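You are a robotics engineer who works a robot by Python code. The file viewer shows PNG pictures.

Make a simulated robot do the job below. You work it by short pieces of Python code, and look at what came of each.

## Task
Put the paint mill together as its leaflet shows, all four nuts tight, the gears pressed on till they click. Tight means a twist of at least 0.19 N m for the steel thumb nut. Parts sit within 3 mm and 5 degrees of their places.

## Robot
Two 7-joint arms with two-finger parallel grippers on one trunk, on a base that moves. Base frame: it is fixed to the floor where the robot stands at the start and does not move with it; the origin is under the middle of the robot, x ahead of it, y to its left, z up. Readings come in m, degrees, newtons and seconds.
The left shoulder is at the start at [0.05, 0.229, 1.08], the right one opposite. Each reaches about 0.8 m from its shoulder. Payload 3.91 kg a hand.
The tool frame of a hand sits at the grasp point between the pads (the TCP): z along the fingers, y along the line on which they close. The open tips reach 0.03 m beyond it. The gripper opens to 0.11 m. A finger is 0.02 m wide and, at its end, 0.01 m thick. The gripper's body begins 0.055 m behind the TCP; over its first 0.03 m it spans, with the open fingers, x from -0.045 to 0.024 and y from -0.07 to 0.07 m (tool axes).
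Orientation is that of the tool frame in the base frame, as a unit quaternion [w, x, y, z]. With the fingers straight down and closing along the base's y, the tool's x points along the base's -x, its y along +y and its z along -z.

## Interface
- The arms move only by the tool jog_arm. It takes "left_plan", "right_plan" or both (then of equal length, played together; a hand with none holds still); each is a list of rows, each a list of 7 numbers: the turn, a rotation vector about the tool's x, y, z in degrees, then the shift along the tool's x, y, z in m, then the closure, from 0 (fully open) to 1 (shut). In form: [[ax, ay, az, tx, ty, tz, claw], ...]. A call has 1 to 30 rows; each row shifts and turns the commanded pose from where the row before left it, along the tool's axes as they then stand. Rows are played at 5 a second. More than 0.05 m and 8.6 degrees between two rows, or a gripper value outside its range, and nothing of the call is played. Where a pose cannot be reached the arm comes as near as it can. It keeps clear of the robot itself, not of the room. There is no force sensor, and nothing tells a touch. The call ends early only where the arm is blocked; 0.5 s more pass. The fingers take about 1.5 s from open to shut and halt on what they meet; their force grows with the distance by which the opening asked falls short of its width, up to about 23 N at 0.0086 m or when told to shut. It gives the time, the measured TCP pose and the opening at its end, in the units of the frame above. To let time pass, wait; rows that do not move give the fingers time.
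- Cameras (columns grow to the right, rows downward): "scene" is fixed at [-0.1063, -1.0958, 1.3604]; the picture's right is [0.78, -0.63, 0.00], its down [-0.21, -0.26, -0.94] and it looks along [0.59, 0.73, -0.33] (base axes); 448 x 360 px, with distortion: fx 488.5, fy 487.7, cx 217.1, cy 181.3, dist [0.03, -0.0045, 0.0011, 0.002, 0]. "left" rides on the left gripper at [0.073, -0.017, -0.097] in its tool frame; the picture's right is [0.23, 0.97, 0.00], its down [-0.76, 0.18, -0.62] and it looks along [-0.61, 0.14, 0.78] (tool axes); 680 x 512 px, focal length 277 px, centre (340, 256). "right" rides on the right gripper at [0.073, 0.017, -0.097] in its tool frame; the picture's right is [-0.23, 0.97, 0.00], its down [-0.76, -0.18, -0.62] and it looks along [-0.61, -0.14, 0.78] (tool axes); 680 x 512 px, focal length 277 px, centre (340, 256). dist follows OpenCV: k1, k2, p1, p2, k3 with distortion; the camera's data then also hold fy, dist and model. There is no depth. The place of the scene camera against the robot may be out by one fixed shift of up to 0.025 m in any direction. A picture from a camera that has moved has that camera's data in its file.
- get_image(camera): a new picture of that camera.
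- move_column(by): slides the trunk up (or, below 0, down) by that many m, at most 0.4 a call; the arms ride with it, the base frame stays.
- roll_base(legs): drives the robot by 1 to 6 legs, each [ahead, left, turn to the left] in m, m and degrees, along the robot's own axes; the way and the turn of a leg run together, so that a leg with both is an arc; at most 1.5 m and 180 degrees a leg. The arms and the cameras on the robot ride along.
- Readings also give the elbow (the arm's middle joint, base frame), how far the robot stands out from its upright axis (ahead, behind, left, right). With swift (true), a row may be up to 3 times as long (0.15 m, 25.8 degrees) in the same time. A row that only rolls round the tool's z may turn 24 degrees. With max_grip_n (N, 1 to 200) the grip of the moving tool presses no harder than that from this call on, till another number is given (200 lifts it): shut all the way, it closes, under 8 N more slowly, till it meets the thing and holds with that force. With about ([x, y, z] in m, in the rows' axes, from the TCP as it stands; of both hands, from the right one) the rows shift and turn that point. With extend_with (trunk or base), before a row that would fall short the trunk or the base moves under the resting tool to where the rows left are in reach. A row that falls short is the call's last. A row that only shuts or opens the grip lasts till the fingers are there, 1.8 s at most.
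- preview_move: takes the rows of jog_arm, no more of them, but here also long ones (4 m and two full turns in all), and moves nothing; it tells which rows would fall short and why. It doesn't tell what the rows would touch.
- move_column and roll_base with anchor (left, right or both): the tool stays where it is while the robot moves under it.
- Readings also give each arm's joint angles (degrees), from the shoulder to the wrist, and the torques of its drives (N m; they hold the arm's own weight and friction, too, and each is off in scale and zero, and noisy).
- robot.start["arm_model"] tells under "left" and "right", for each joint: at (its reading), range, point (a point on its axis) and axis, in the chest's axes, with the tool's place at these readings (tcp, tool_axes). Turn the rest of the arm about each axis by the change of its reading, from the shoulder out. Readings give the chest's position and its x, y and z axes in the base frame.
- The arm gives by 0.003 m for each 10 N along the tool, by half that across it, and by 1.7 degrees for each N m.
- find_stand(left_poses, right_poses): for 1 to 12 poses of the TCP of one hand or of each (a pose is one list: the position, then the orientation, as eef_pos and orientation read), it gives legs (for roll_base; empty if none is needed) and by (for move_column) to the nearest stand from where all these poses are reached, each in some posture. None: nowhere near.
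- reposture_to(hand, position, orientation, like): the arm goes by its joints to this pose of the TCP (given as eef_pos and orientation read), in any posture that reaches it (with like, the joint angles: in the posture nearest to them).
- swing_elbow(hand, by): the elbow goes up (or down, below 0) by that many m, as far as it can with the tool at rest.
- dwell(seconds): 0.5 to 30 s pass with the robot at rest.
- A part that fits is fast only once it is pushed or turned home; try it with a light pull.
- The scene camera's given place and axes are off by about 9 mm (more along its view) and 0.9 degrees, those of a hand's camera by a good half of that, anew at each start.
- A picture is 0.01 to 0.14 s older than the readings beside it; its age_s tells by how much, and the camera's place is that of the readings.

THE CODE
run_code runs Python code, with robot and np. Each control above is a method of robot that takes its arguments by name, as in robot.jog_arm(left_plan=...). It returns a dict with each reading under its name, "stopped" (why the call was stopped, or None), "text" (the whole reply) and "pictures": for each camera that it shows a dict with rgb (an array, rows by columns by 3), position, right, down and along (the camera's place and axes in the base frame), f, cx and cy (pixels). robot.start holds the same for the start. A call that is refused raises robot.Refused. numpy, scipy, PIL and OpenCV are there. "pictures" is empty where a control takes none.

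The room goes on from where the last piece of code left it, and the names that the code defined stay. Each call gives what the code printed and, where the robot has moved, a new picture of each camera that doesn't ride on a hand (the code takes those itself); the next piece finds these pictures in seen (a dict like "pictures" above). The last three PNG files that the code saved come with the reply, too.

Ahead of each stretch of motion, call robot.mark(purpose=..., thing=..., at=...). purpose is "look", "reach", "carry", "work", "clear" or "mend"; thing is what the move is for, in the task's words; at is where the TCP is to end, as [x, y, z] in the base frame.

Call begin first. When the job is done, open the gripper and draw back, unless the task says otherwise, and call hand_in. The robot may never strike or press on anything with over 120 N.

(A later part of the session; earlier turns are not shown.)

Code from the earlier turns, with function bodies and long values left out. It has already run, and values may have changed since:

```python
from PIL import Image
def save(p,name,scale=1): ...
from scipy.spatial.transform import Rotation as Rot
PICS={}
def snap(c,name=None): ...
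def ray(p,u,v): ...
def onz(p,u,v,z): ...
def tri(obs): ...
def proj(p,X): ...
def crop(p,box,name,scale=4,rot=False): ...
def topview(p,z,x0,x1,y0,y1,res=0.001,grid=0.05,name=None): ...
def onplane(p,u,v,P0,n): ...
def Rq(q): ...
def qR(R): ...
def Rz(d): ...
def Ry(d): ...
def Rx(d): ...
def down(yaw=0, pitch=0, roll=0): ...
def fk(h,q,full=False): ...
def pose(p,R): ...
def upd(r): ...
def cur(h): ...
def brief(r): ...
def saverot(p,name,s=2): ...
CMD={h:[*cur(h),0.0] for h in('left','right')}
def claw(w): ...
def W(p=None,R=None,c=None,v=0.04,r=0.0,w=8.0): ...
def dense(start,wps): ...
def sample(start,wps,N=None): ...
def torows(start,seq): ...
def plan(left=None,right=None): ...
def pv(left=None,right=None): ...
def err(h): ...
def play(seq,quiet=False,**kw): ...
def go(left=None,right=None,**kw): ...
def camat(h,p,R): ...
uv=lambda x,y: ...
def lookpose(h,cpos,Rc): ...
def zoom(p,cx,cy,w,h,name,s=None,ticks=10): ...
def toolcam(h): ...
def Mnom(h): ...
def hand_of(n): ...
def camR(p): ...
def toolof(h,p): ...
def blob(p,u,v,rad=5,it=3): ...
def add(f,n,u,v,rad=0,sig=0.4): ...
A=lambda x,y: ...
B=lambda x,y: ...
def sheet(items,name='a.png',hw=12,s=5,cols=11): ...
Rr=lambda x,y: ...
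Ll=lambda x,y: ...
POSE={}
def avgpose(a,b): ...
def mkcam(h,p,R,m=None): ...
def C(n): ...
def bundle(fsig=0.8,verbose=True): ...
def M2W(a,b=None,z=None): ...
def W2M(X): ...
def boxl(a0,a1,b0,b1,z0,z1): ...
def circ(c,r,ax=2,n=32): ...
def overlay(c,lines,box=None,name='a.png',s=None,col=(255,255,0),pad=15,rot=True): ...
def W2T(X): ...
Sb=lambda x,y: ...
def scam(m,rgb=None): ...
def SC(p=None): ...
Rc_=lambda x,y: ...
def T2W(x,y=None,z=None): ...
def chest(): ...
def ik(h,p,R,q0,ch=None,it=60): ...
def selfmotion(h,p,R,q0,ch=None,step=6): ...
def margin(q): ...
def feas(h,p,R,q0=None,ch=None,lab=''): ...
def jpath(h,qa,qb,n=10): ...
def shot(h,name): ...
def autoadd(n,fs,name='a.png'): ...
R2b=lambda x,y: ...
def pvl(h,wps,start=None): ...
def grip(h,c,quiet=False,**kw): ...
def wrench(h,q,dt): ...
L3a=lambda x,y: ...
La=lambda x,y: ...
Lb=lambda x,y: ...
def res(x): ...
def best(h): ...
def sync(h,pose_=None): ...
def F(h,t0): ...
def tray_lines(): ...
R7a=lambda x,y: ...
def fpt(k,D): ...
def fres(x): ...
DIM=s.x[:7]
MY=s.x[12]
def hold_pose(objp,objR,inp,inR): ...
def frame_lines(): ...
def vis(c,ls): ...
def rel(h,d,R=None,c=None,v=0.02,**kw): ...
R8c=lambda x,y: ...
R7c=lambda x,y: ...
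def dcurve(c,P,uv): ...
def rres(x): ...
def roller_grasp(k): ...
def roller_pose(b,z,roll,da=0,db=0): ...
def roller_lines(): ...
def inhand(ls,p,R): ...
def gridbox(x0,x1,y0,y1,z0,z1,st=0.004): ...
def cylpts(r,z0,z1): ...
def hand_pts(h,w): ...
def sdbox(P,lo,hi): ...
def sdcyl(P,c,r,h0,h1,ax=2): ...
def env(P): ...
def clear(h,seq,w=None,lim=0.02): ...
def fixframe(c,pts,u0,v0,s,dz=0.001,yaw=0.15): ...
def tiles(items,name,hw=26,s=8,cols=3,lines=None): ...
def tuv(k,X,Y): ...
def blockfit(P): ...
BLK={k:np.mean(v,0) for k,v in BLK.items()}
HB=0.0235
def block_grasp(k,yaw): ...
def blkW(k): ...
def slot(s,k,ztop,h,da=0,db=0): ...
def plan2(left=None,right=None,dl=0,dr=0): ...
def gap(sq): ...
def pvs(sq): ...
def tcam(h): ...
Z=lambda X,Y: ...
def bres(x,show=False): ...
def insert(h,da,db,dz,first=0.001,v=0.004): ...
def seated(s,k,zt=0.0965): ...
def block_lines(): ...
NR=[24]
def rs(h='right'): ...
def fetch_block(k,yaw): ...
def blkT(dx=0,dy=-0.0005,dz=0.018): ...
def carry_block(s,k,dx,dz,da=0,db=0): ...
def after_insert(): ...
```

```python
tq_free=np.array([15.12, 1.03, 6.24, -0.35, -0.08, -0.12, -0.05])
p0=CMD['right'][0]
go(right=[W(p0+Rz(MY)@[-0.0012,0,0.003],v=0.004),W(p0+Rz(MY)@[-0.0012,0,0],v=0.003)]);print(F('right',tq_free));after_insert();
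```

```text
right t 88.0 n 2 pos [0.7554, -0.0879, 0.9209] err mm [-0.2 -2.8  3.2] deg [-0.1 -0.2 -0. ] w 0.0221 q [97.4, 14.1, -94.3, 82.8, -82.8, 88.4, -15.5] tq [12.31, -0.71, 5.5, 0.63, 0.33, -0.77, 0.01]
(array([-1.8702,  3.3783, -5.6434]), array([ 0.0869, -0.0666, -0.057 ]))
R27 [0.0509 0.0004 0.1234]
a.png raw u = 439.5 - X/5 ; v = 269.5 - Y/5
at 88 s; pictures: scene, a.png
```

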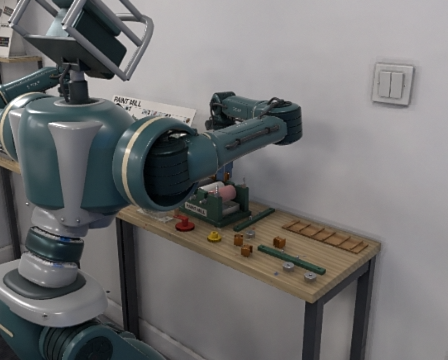

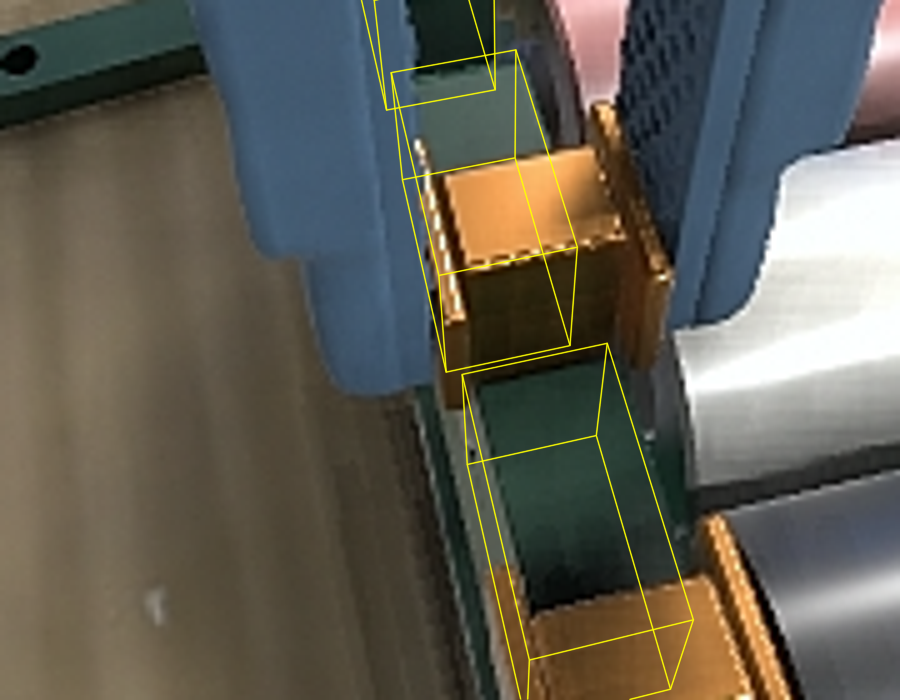

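```python
def enh(a,g=0.6): return (255*(a/255.)**g).astype(np.uint8)
a=zoom(PICS['R27'],335,205,70,70,None,10);b=zoom(PICS['R22'],335,205,70,70,None,10)
Image.fromarray(enh(np.hstack([a,b]))).save('a.png')
```

```text
None raw u = 369.5 - X/10 ; v = 239.5 - Y/10
None raw u = 369.5 - X/10 ; v = 239.5 - Y/10
at 88 s; pictures: a.png
```

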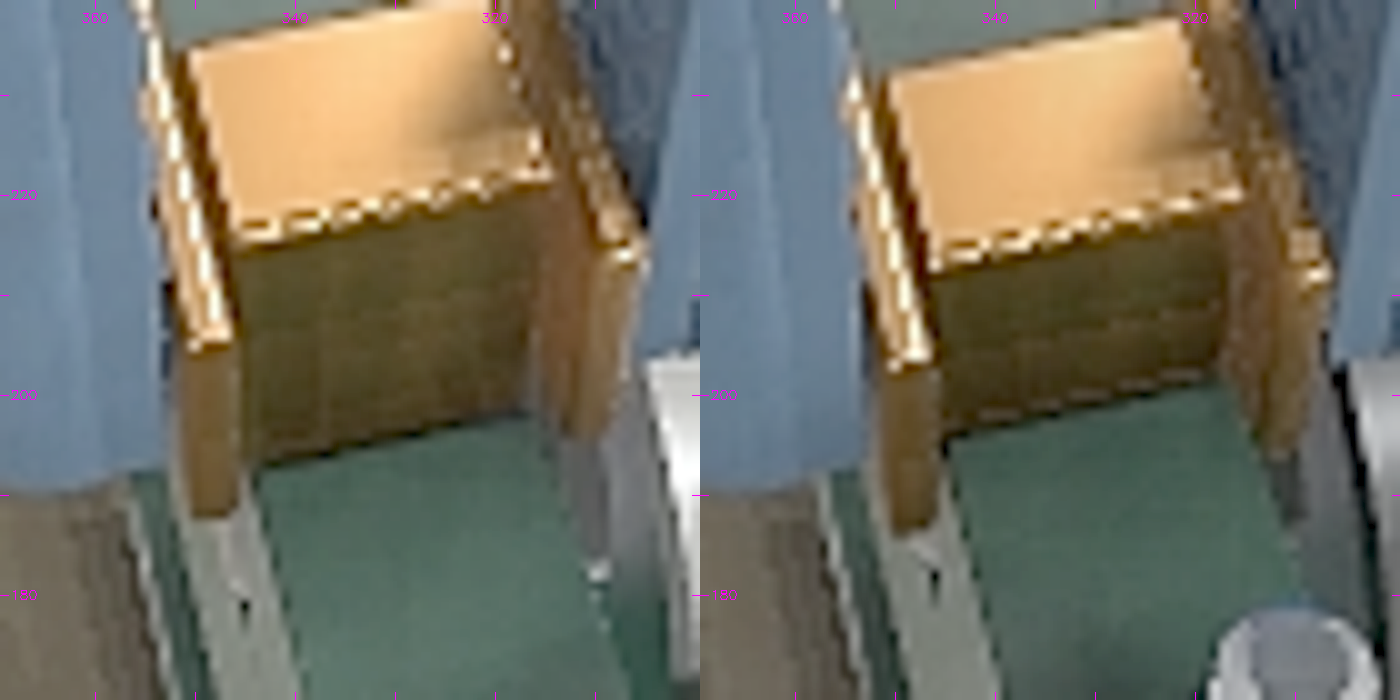

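```python
p0=CMD['right'][0]
go(right=[W(p0+Rz(MY)@[0.0005,-0.002,0.0005],v=0.002)]);print(F('right',tq_free));c,p,R=after_insert()
a=zoom(c,335,205,70,70,None,10);b=zoom(PICS['R27'],335,205,70,70,None,10)
Image.fromarray(enh(np.hstack([a,b]))).save('b.png')
```

```text
right t 88.8 n 2 pos [0.755, -0.0869, 0.9195] err mm [-1.3  0.2  1.3] deg [ 0.  -0.2  0.1] w 0.0221 q [97.2, 14.4, -94.4, 83.2, -82.8, 88.1, -15.4] tq [14.45, 0.87, 6.36, -0.23, -0.01, -0.27, -0.09]
(array([-0.0534,  0.4853, -0.8714]), array([0.0821, 0.0418, 0.0392]))
R28 [0.0501 0.0008 0.122 ]
a.png raw u = 439.5 - X/5 ; v = 269.5 - Y/5
None raw u = 369.5 - X/10 ; v = 239.5 - Y/10
None raw u = 369.5 - X/10 ; v = 239.5 - Y/10
at 89 s; pictures: scene, a.png, b.png
```

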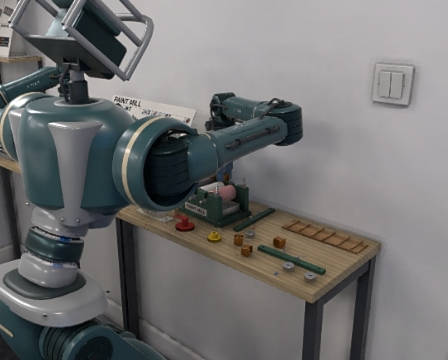

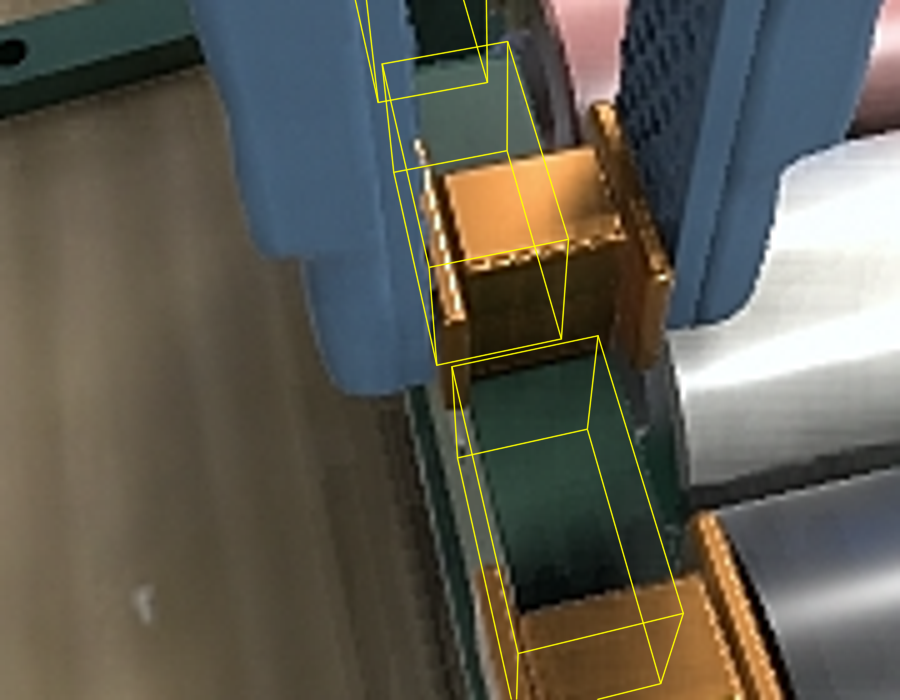

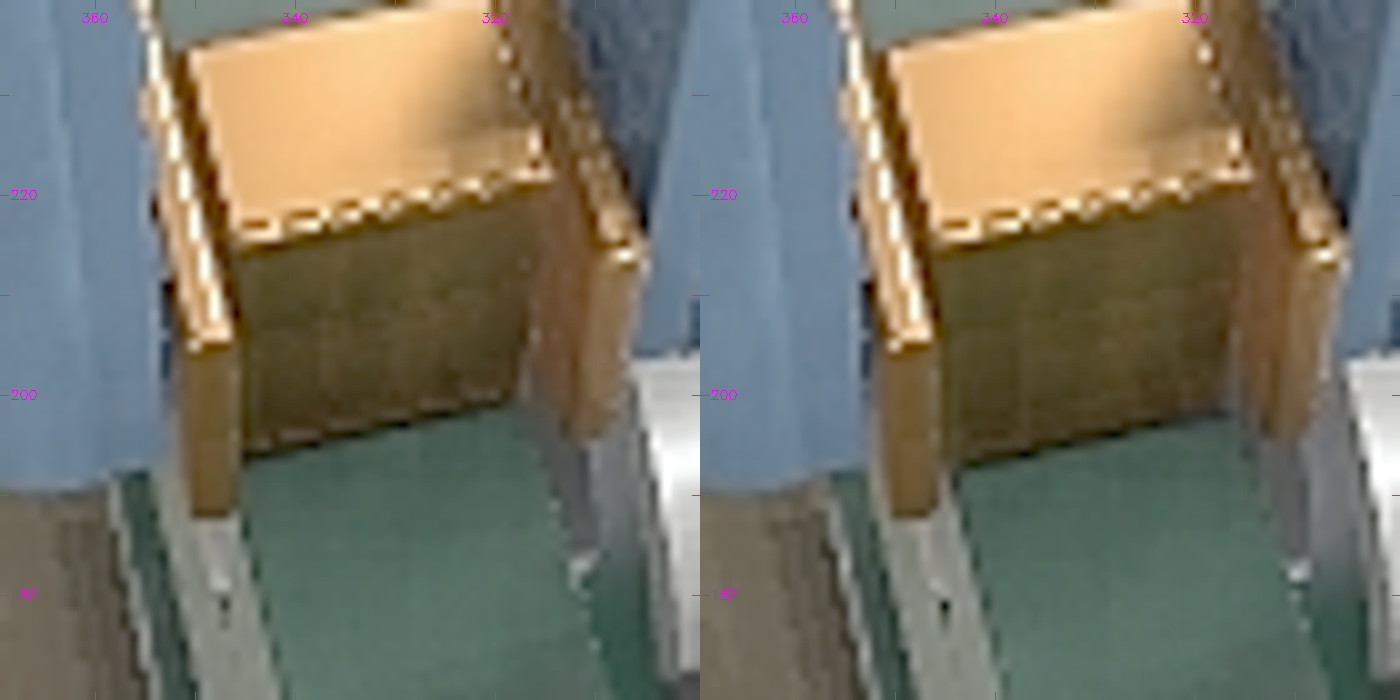

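```python
def release_block(s,k):
    robot.mark(purpose='clear',thing='bearing block',at=(CMD['right'][0]+[0,0,0.05]).tolist())
    grip('right',claw(0.036),quiet=True)
    c,p,R=rs();overlay(c,[l for s_,k_ in SEAT+[(s,k)] if s_==s for l in seated(s_,k_)],(250,60,450,270),'b.png',4);print(c['name'],W2M(p));SEAT.append((s,k))
SEAT=[(1,1)]
rel('right',Rz(MY)@[0.0003,0,-0.002]);print(F('right',tq_free))
release_block(1,0)
```

```text
right t 89.4 n 1 pos [0.7559, -0.0888, 0.9169] err mm [-0.7 -1.7  0.7] deg [0.1 0.1 0.1] w 0.0221 q [96.9, 14.5, -94.5, 83.2, -83.0, 87.9, -15.6] tq [14.84, 0.93, 6.4, -0.72, -0.02, -0.09, -0.08]
(array([0.8571, 0.5289, 0.0566]), array([-0.0933,  0.2198,  0.027 ]))
b.png raw u = 449.5 - X/4 ; v = 269.5 - Y/4
R29 [ 0.0505 -0.0006  0.1204]
at 90 s; pictures: scene, b.png
```

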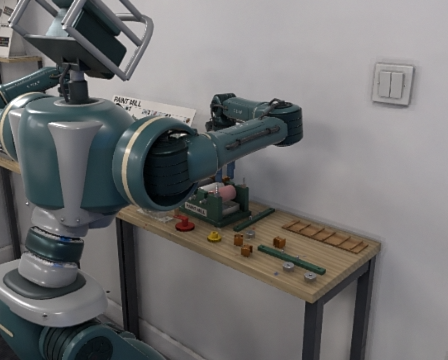

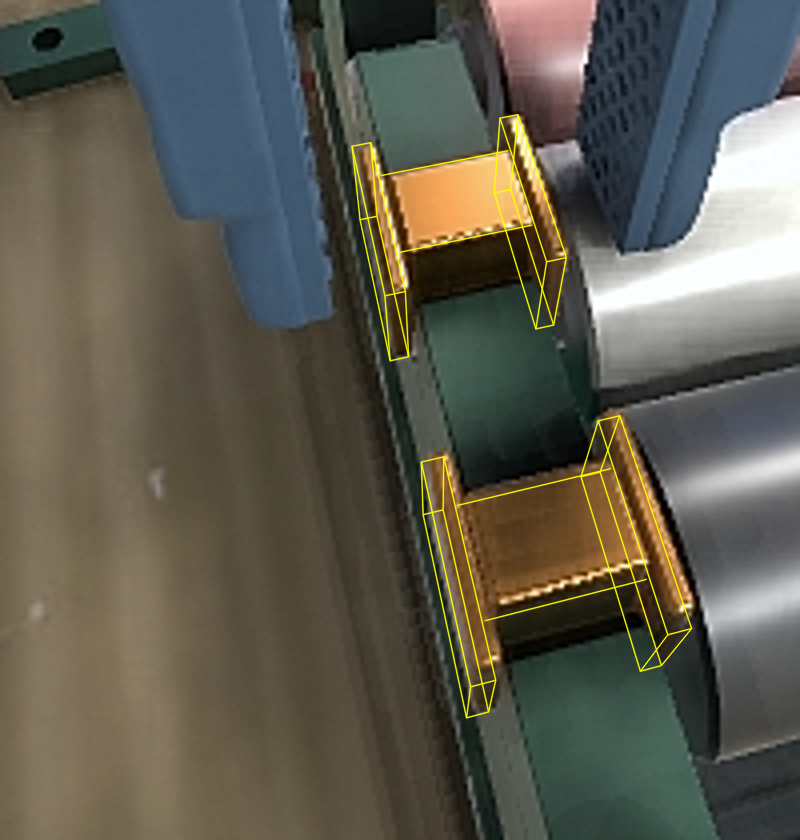

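```python
sync('right',POSE['R29'])
fetch_block('B2',BLK['B2'][3]+90)
```

```text
right 18 {'finger/table': (0.012, 17)}
right t 93.9 n 18 pos [0.6982, -0.367, 0.8392] err mm [0.7 0.4 0.2] deg [ 0.1  0.1 -0.1] w 0.0365 q [85.4, 67.9, -95.2, 121.5, -96.4, 82.9, -120.1] tq [9.1, 0.44, 5.55, 0.77, -0.04, -0.08, -0.06]
a.png raw u = 424.5 - X/5 ; v = 269.5 - Y/5
R30 [ 0.4587  0.2971 -0.1308]
at 94 s; pictures: scene, a.png
```

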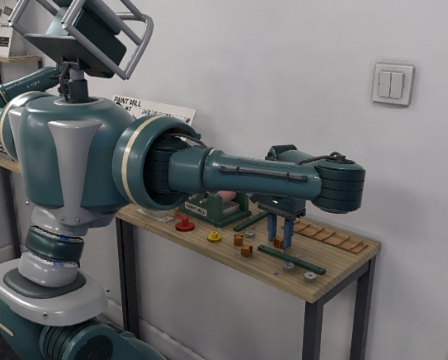

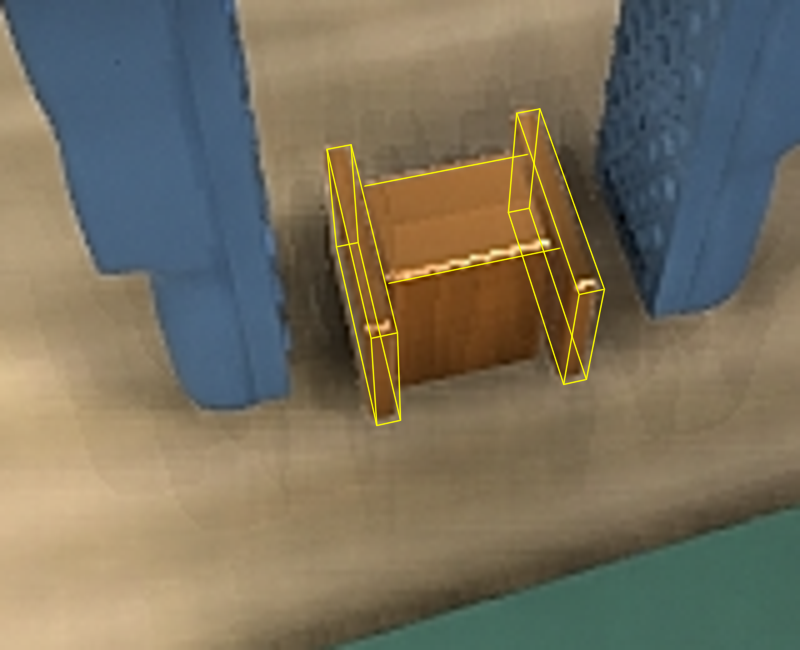

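```python
def carry_block(s,k,dx,dz,da=0,db=0):
    grip('right',1.0)
    p0=CMD['right'][0];Ra=down(MY-90);pa=M2W(s*DIM[0]+da,k*DIM[6]-dx+db,0.0885+HB+dz)
    robot.mark(purpose='carry',thing='bearing block',at=(pa-[0,0,0.011]).tolist())
    wp=[W(p0+[0,0,0.02],v=0.015),W([p0[0],p0[1],0.975],r=0.06,v=0.035),W([pa[0],pa[1],0.985],Ra,r=0.035),W(pa,v=0.02)]
    wp[1]['R']=Rot.from_matrix([CMD['right'][1],Ra]).mean(weights=[2,1]).as_matrix()
    sq=plan(right=wp);clear('right',sq['right'],0.023,lim=0.012);play(sq)
    return hoverview()
def hoverview():
    c,p,R=rs();print(c['name'],W2M(p))
    a=overlay(c,vis(c,[M2W(l) for l in frame_lines()]),(300,150,370,250),None,10);b=zoom(c,335,200,70,100,None,10)
    Image.fromarray(enh(np.hstack([b,a]),0.7)).save('b.png')
    return c,p,R
c,p,R=carry_block(1,-1,0.0005,0.0195,-0.0003,0)
```

```text
right t 94.7 n 1 pos [0.6983, -0.3669, 0.8393] err mm [0.8 0.5 0.3] deg [ 0.1  0.1 -0.1] w 0.0221 q [85.4, 67.9, -95.1, 121.5, -96.4, 82.9, -120.1] tq [9.06, 0.6, 5.49, 0.85, -0.01, -0.03, -0.04]
right 17 {}
right t 98.6 n 17 pos [0.7611, -0.129, 0.9282] err mm [ 1.6  1.1 -0.2] deg [ 0.2 -0.2  0.2] w 0.0221 q [97.9, 21.7, -93.5, 88.9, -82.7, 89.3, -17.0] tq [14.59, 0.47, 6.32, -0.64, -0.05, -0.1, -0.08]
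R31 [ 0.052  -0.0414  0.1313]
None raw u = 369.5 - X/10 ; v = 249.5 - Y/10
None raw u = 369.5 - X/10 ; v = 249.5 - Y/10
at 99 s; pictures: scene, b.png
```

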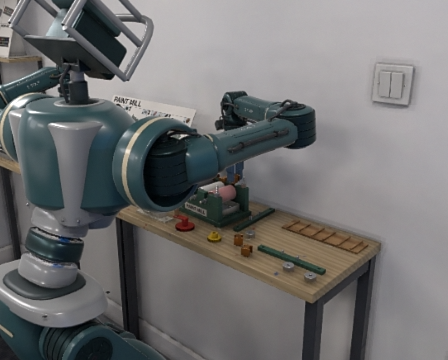

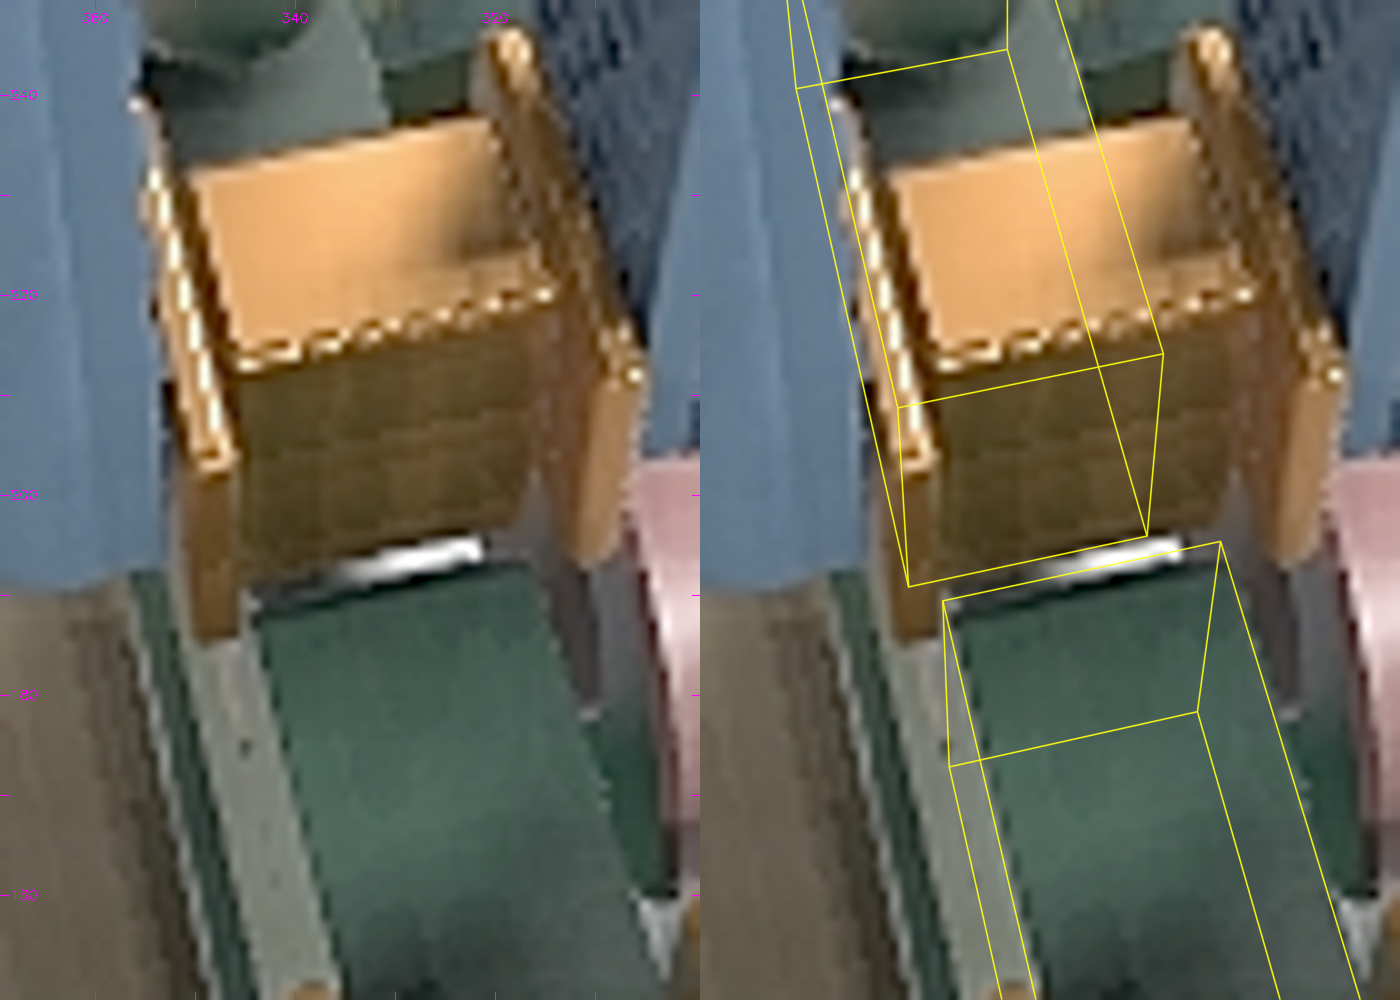

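```python
insert('right',-0.0005,-0.0015,0.0108);after_insert();
```

```text
right t 99.8 n 4 pos [0.7601, -0.1307, 0.9166] err mm [ 1.  1. -1.] deg [ 0.2 -0.1  0.2] w 0.0221 q [96.9, 22.2, -94.1, 89.7, -83.7, 88.3, -16.8] tq [14.64, -0.07, 6.33, -0.23, 0.06, 0.04, -0.02]
force (mill axes) [-1.4  0.4  0.3] [-0.16 -0.13 -0.06]
R32 [ 0.0517 -0.0432  0.1199]
a.png raw u = 439.5 - X/5 ; v = 269.5 - Y/5
at 100 s; pictures: scene, a.png
```

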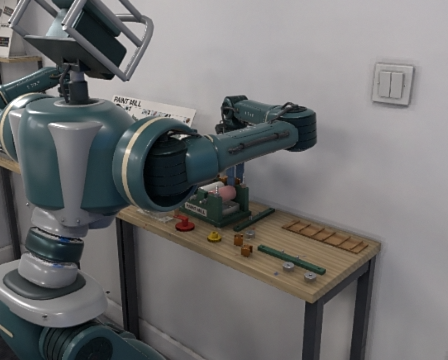

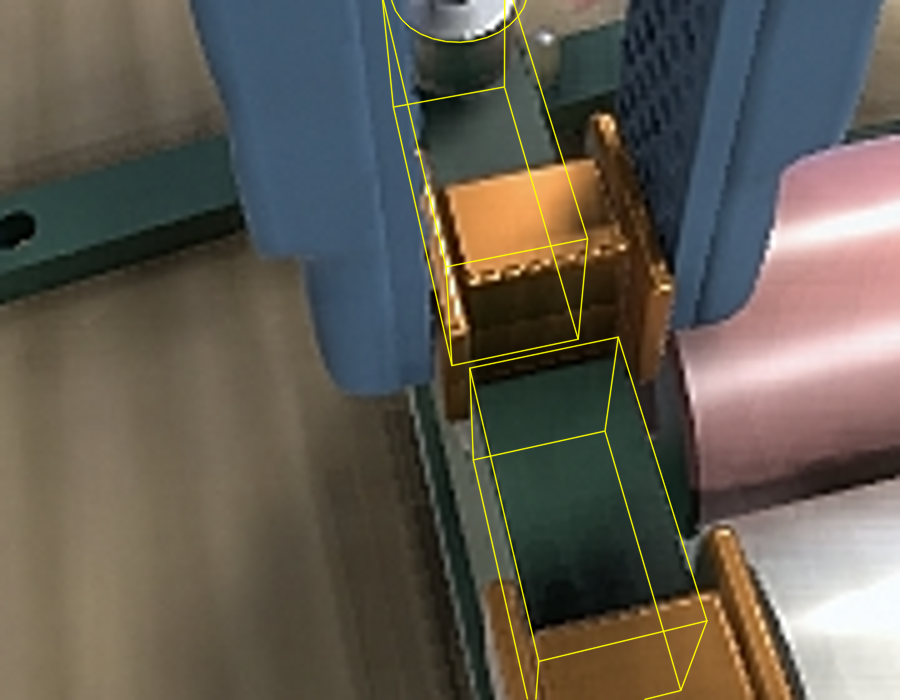

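```python
release_block(1,-1)
fetch_block('B5',BLK['B5'][3]-90)
```

```text
b.png raw u = 449.5 - X/4 ; v = 269.5 - Y/4
R33 [ 0.0516 -0.0436  0.1215]
right 13 {'finger/table': (0.012, 12)}
right t 103.3 n 13 pos [0.6081, -0.3476, 0.8379] err mm [ 1.3  0.7 -1.1] deg [ 0.  -0.2 -0.2] w 0.0357 q [87.5, 71.3, -100.1, 140.5, -100.3, 82.5, -37.7] tq [7.35, 0.97, 4.5, 1.23, -0.06, -0.1, -0.07]
a.png raw u = 424.5 - X/5 ; v = 269.5 - Y/5
R34 [ 0.1365  0.6065 -1.4511]
at 103 s; pictures: scene, b.png, a.png
```

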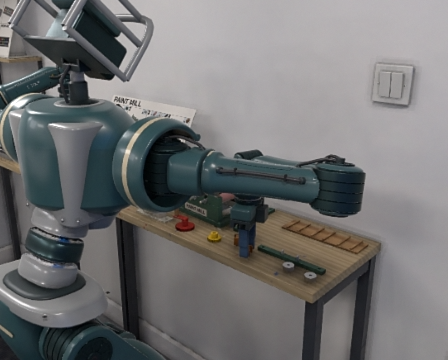

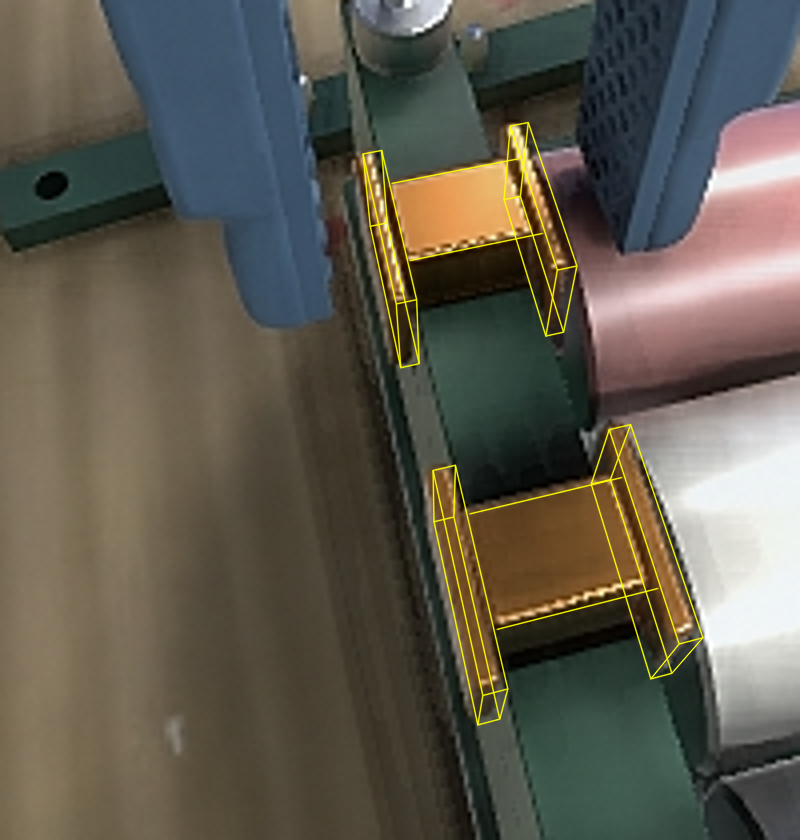

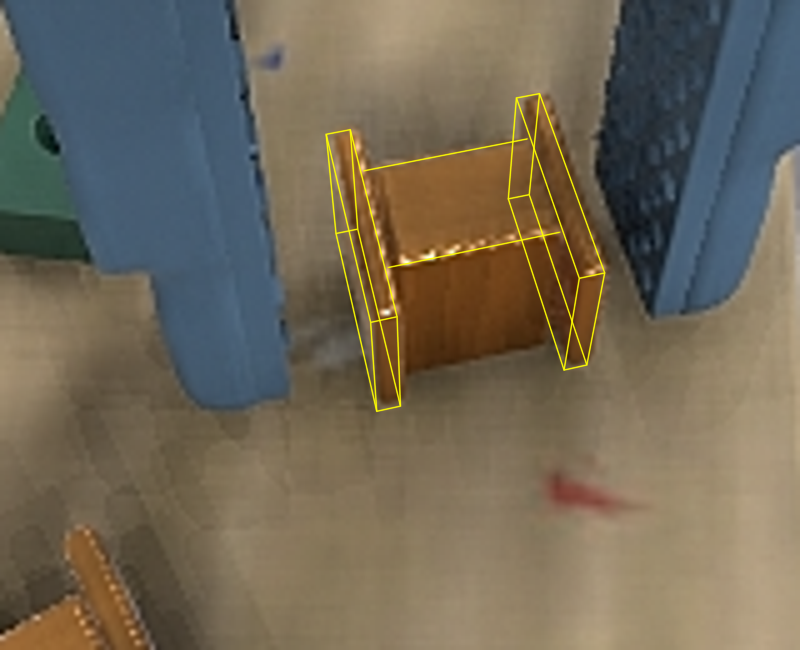

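```python
c,p,R=carry_block(-1,1,-0.0005,0.0185,-0.0006,-0.0008)
```

```text
right t 104.1 n 1 pos [0.6086, -0.3471, 0.8382] err mm [ 1.8  1.2 -0.8] deg [ 0.1 -0.2 -0.2] w 0.0219 q [87.6, 71.3, -100.0, 140.5, -100.2, 82.6, -37.7] tq [6.95, 0.4, 4.22, 1.05, -0.06, -0.08, -0.06]
right 15 {}
right t 107.5 n 15 pos [0.651, -0.0526, 0.9268] err mm [ 1.4  0.9 -0.6] deg [ 0.2 -0.2 -0. ] w 0.0219 q [101.3, 9.3, -95.1, 98.2, -79.6, 85.2, 4.1] tq [13.19, 1.48, 6.34, -0.6, -0.08, -0.13, -0.05]
R35 [-0.0518  0.043   0.1294]
None raw u = 369.5 - X/10 ; v = 249.5 - Y/10
None raw u = 369.5 - X/10 ; v = 249.5 - Y/10
at 108 s; pictures: scene, b.png
```

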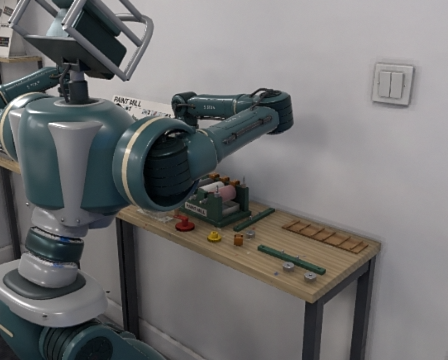

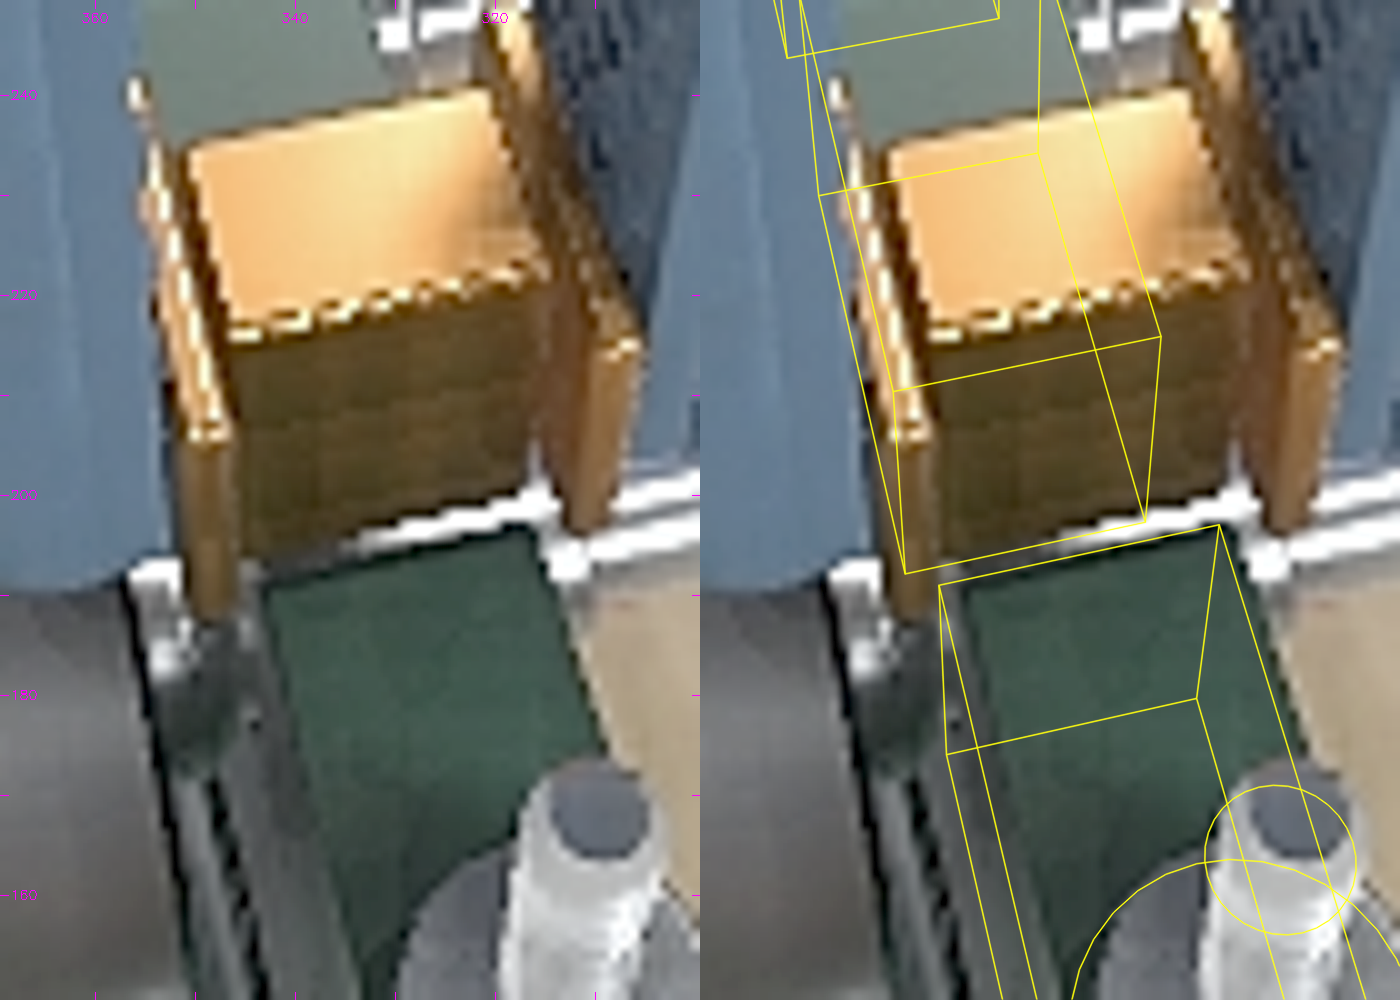

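```python
insert('right',-0.001,-0.0011,0.0095);after_insert();
```

```text
right t 108.7 n 4 pos [0.6495, -0.0543, 0.9168] err mm [ 0.8  0.4 -1.1] deg [ 0.2 -0.2 -0. ] w 0.0219 q [100.4, 9.5, -95.8, 98.8, -80.6, 84.4, 4.4] tq [12.98, 0.5, 6.22, -0.76, -0.14, -0.14, -0.02]
force (mill axes) [-0.   2.2 -0.8] [-0.36 -0.09 -0.03]
R36 [-0.0525  0.0411  0.1203]
a.png raw u = 439.5 - X/5 ; v = 269.5 - Y/5
at 109 s; pictures: scene, a.png
```

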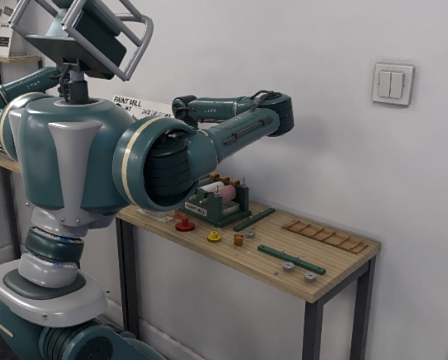

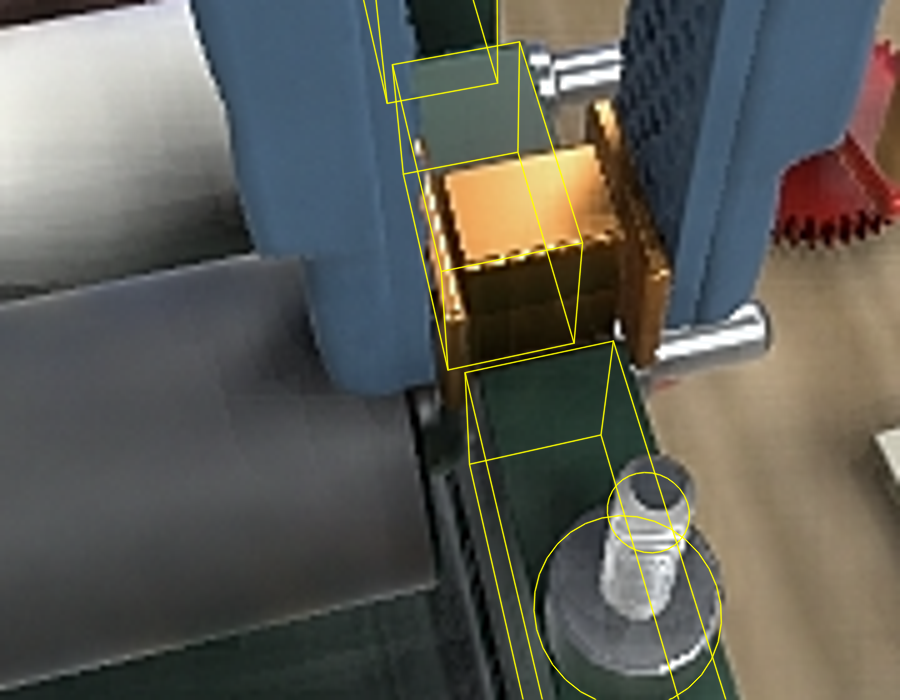

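```python
release_block(-1,1)
fetch_block('B4',BLK['B4'][3]-90)
```

```text
b.png raw u = 449.5 - X/4 ; v = 269.5 - Y/4
R37 [-0.0525  0.0412  0.1203]
right 13 {'finger/table': (0.012, 12)}
right t 112.4 n 13 pos [0.631, -0.2921, 0.8365] err mm [ 1.2  0.9 -2.5] deg [-0.  -0.1 -0. ] w 0.0361 q [88.1, 56.8, -100.4, 133.2, -99.1, 82.2, -48.6] tq [9.37, 0.67, 5.01, 1.28, -0.04, -0.04, -0.02]
a.png raw u = 424.5 - X/5 ; v = 269.5 - Y/5
R38 [ 1.0783  0.8887 -2.1985]
at 112 s; pictures: scene, b.png, a.png
```

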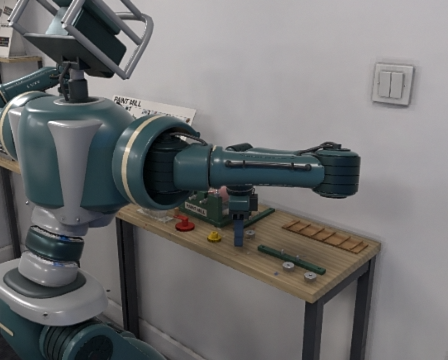

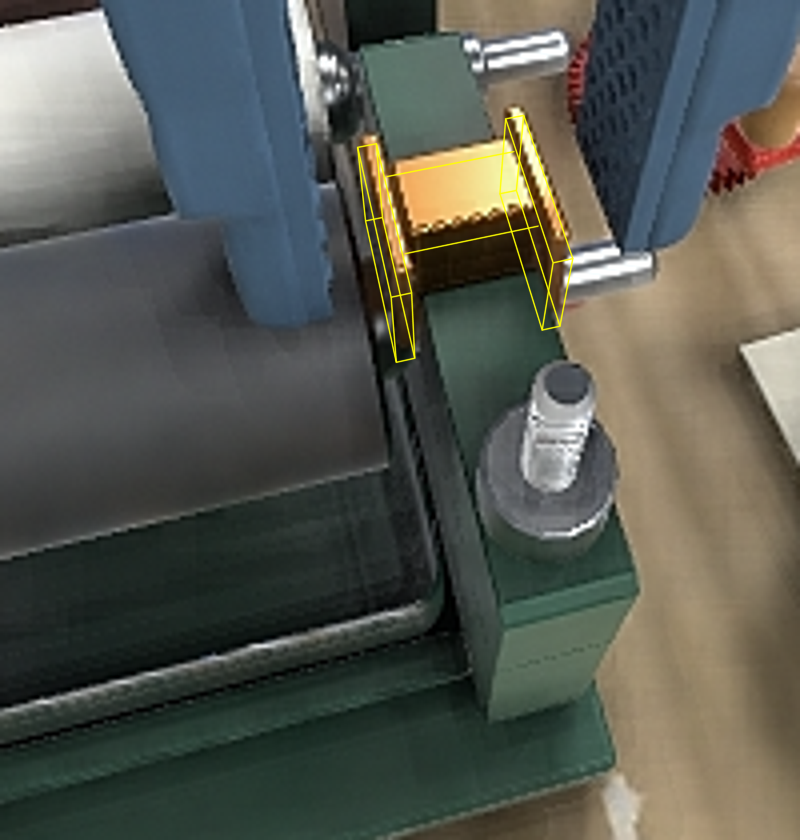

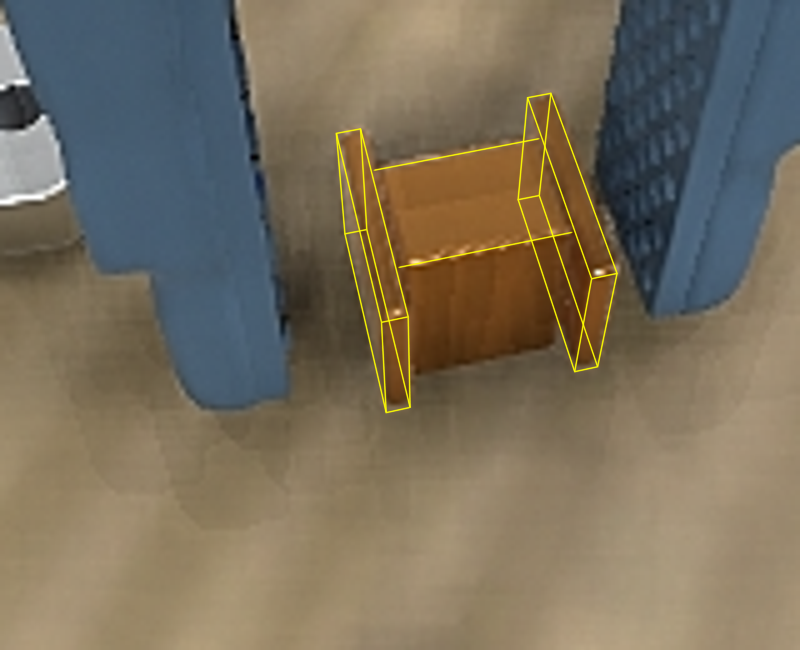

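```python
c,p,R=carry_block(-1,0,-0.0003,0.018,-0.0015,-0.0017)
overlay(c,seated(-1,1),(230,40,400,200),'a.png',5);
```

```text
right t 112.9 n 1 pos [0.6297, -0.2922, 0.8376] err mm [-0.1  0.8 -1.4] deg [-0.  -0.1 -0. ] w 0.0223 q [88.2, 56.9, -100.3, 133.3, -98.9, 82.3, -48.6] tq [9.43, 0.01, 5.02, 1.02, -0.07, -0.09, -0.06]
right 13 {'finger/roller': (0.0115, 12)}
right t 115.9 n 13 pos [0.6537, -0.0964, 0.9257] err mm [ 1.8  0.3 -1.2] deg [ 0.1  0.2 -0.1] w 0.0224 q [101.4, 17.3, -95.4, 105.5, -79.8, 85.2, 3.5] tq [13.03, 1.16, 6.27, -0.52, -0.11, -0.14, -0.04]
R39 [-0.0524 -0.0002  0.1288]
None raw u = 369.5 - X/10 ; v = 249.5 - Y/10
None raw u = 369.5 - X/10 ; v = 249.5 - Y/10
a.png raw u = 399.5 - X/5 ; v = 199.5 - Y/5
at 116 s; pictures: scene, b.png, a.png
```

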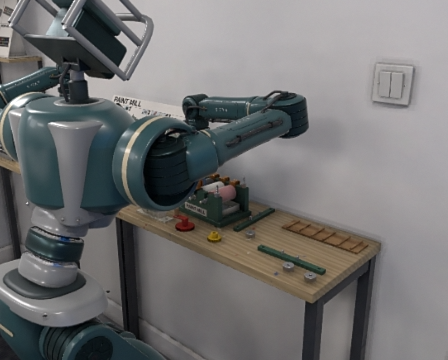

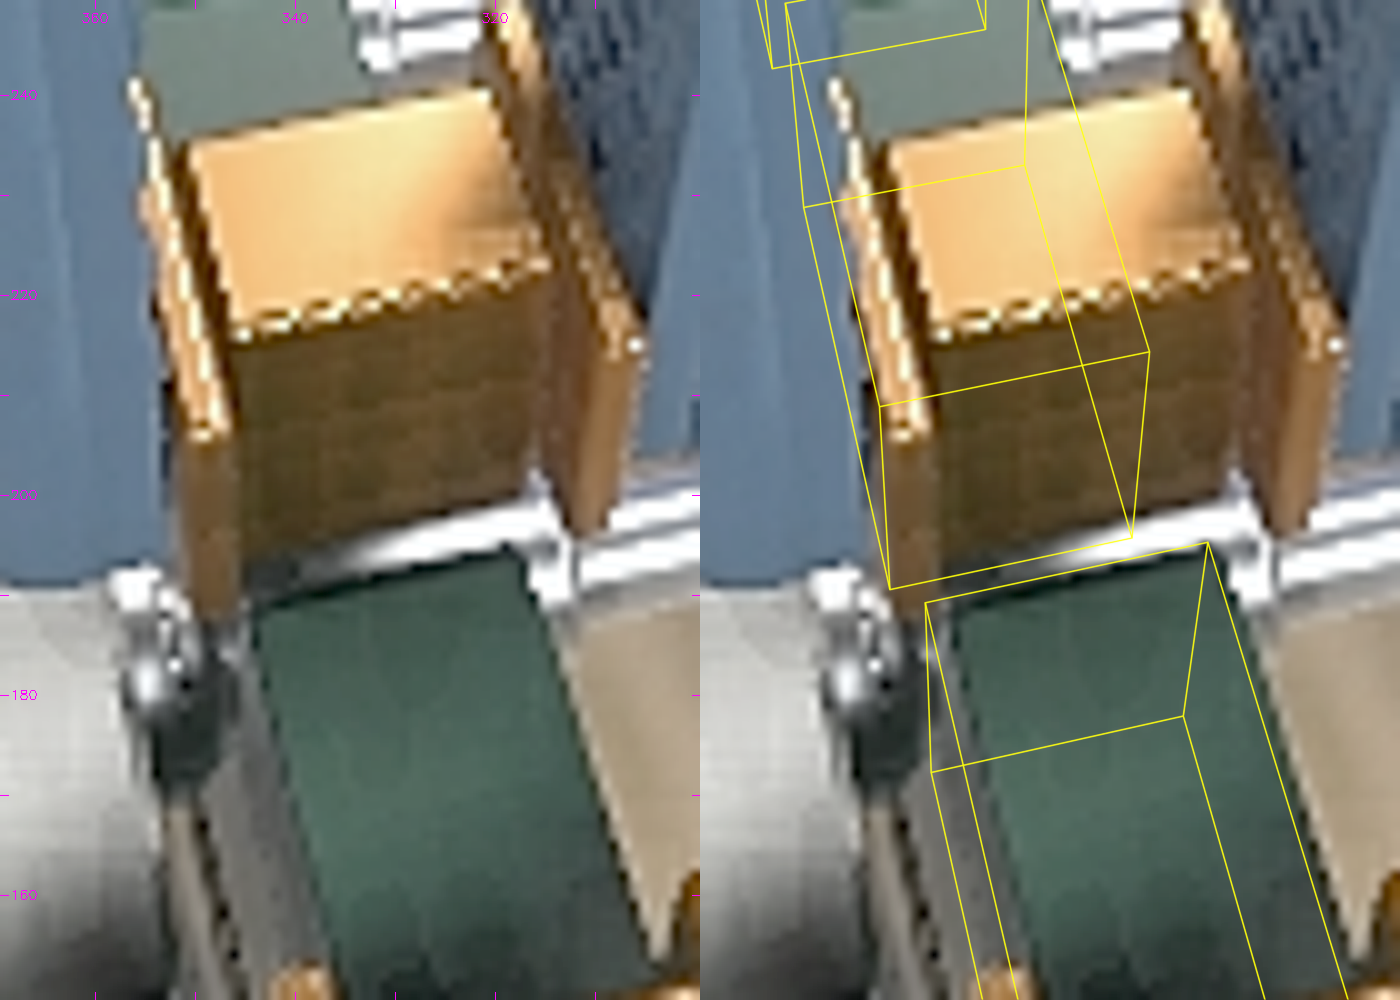

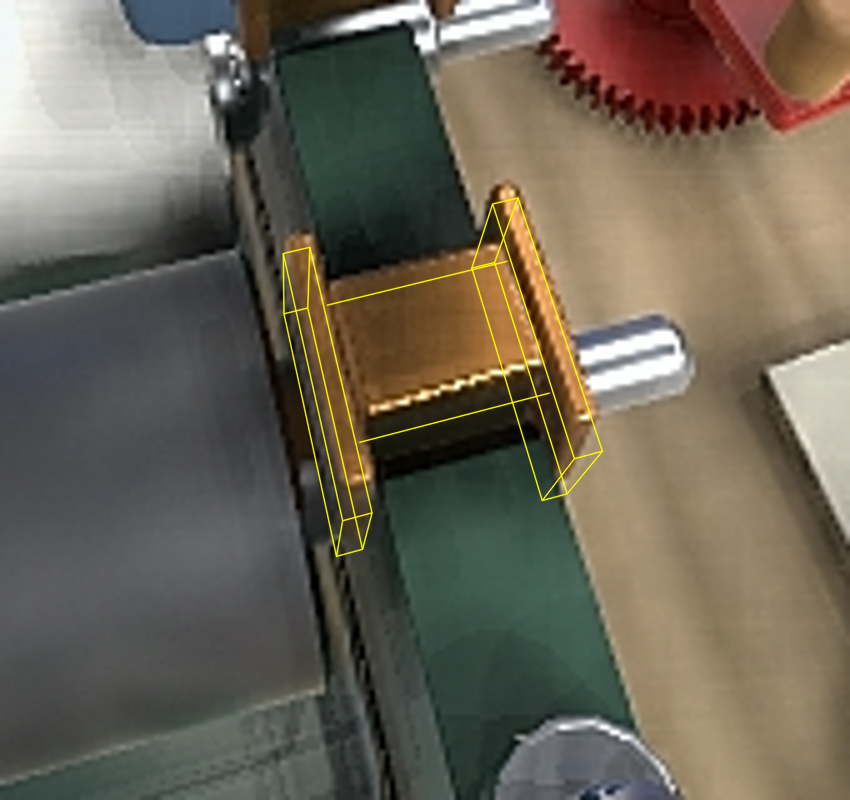

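```python
insert('right',-0.0002,-0.0002,0.0088);c,p,R=after_insert()
zoom(PICS['R21'],330,60,200,120,'c.png',3);saverot(C('R35'),'b.png')
```

```text
right t 117.0 n 4 pos [0.6538, -0.0966, 0.9183] err mm [2.  0.4 0.2] deg [ 0.2  0.3 -0.1] w 0.0224 q [100.6, 17.6, -95.9, 106.0, -80.7, 84.4, 3.5] tq [12.59, 1.46, 5.7, -0.41, -0.01, 0.28, -0.02]
force (mill axes) [-0.2 -1.7 -0.6] [-0.09  0.02 -0.02]
R40 [-0.0519 -0.0011  0.1214]
a.png raw u = 439.5 - X/5 ; v = 269.5 - Y/5
c.png raw u = 429.5 - X/3 ; v = 119.5 - Y/3
at 117 s; pictures: scene, a.png, c.png, b.png
```

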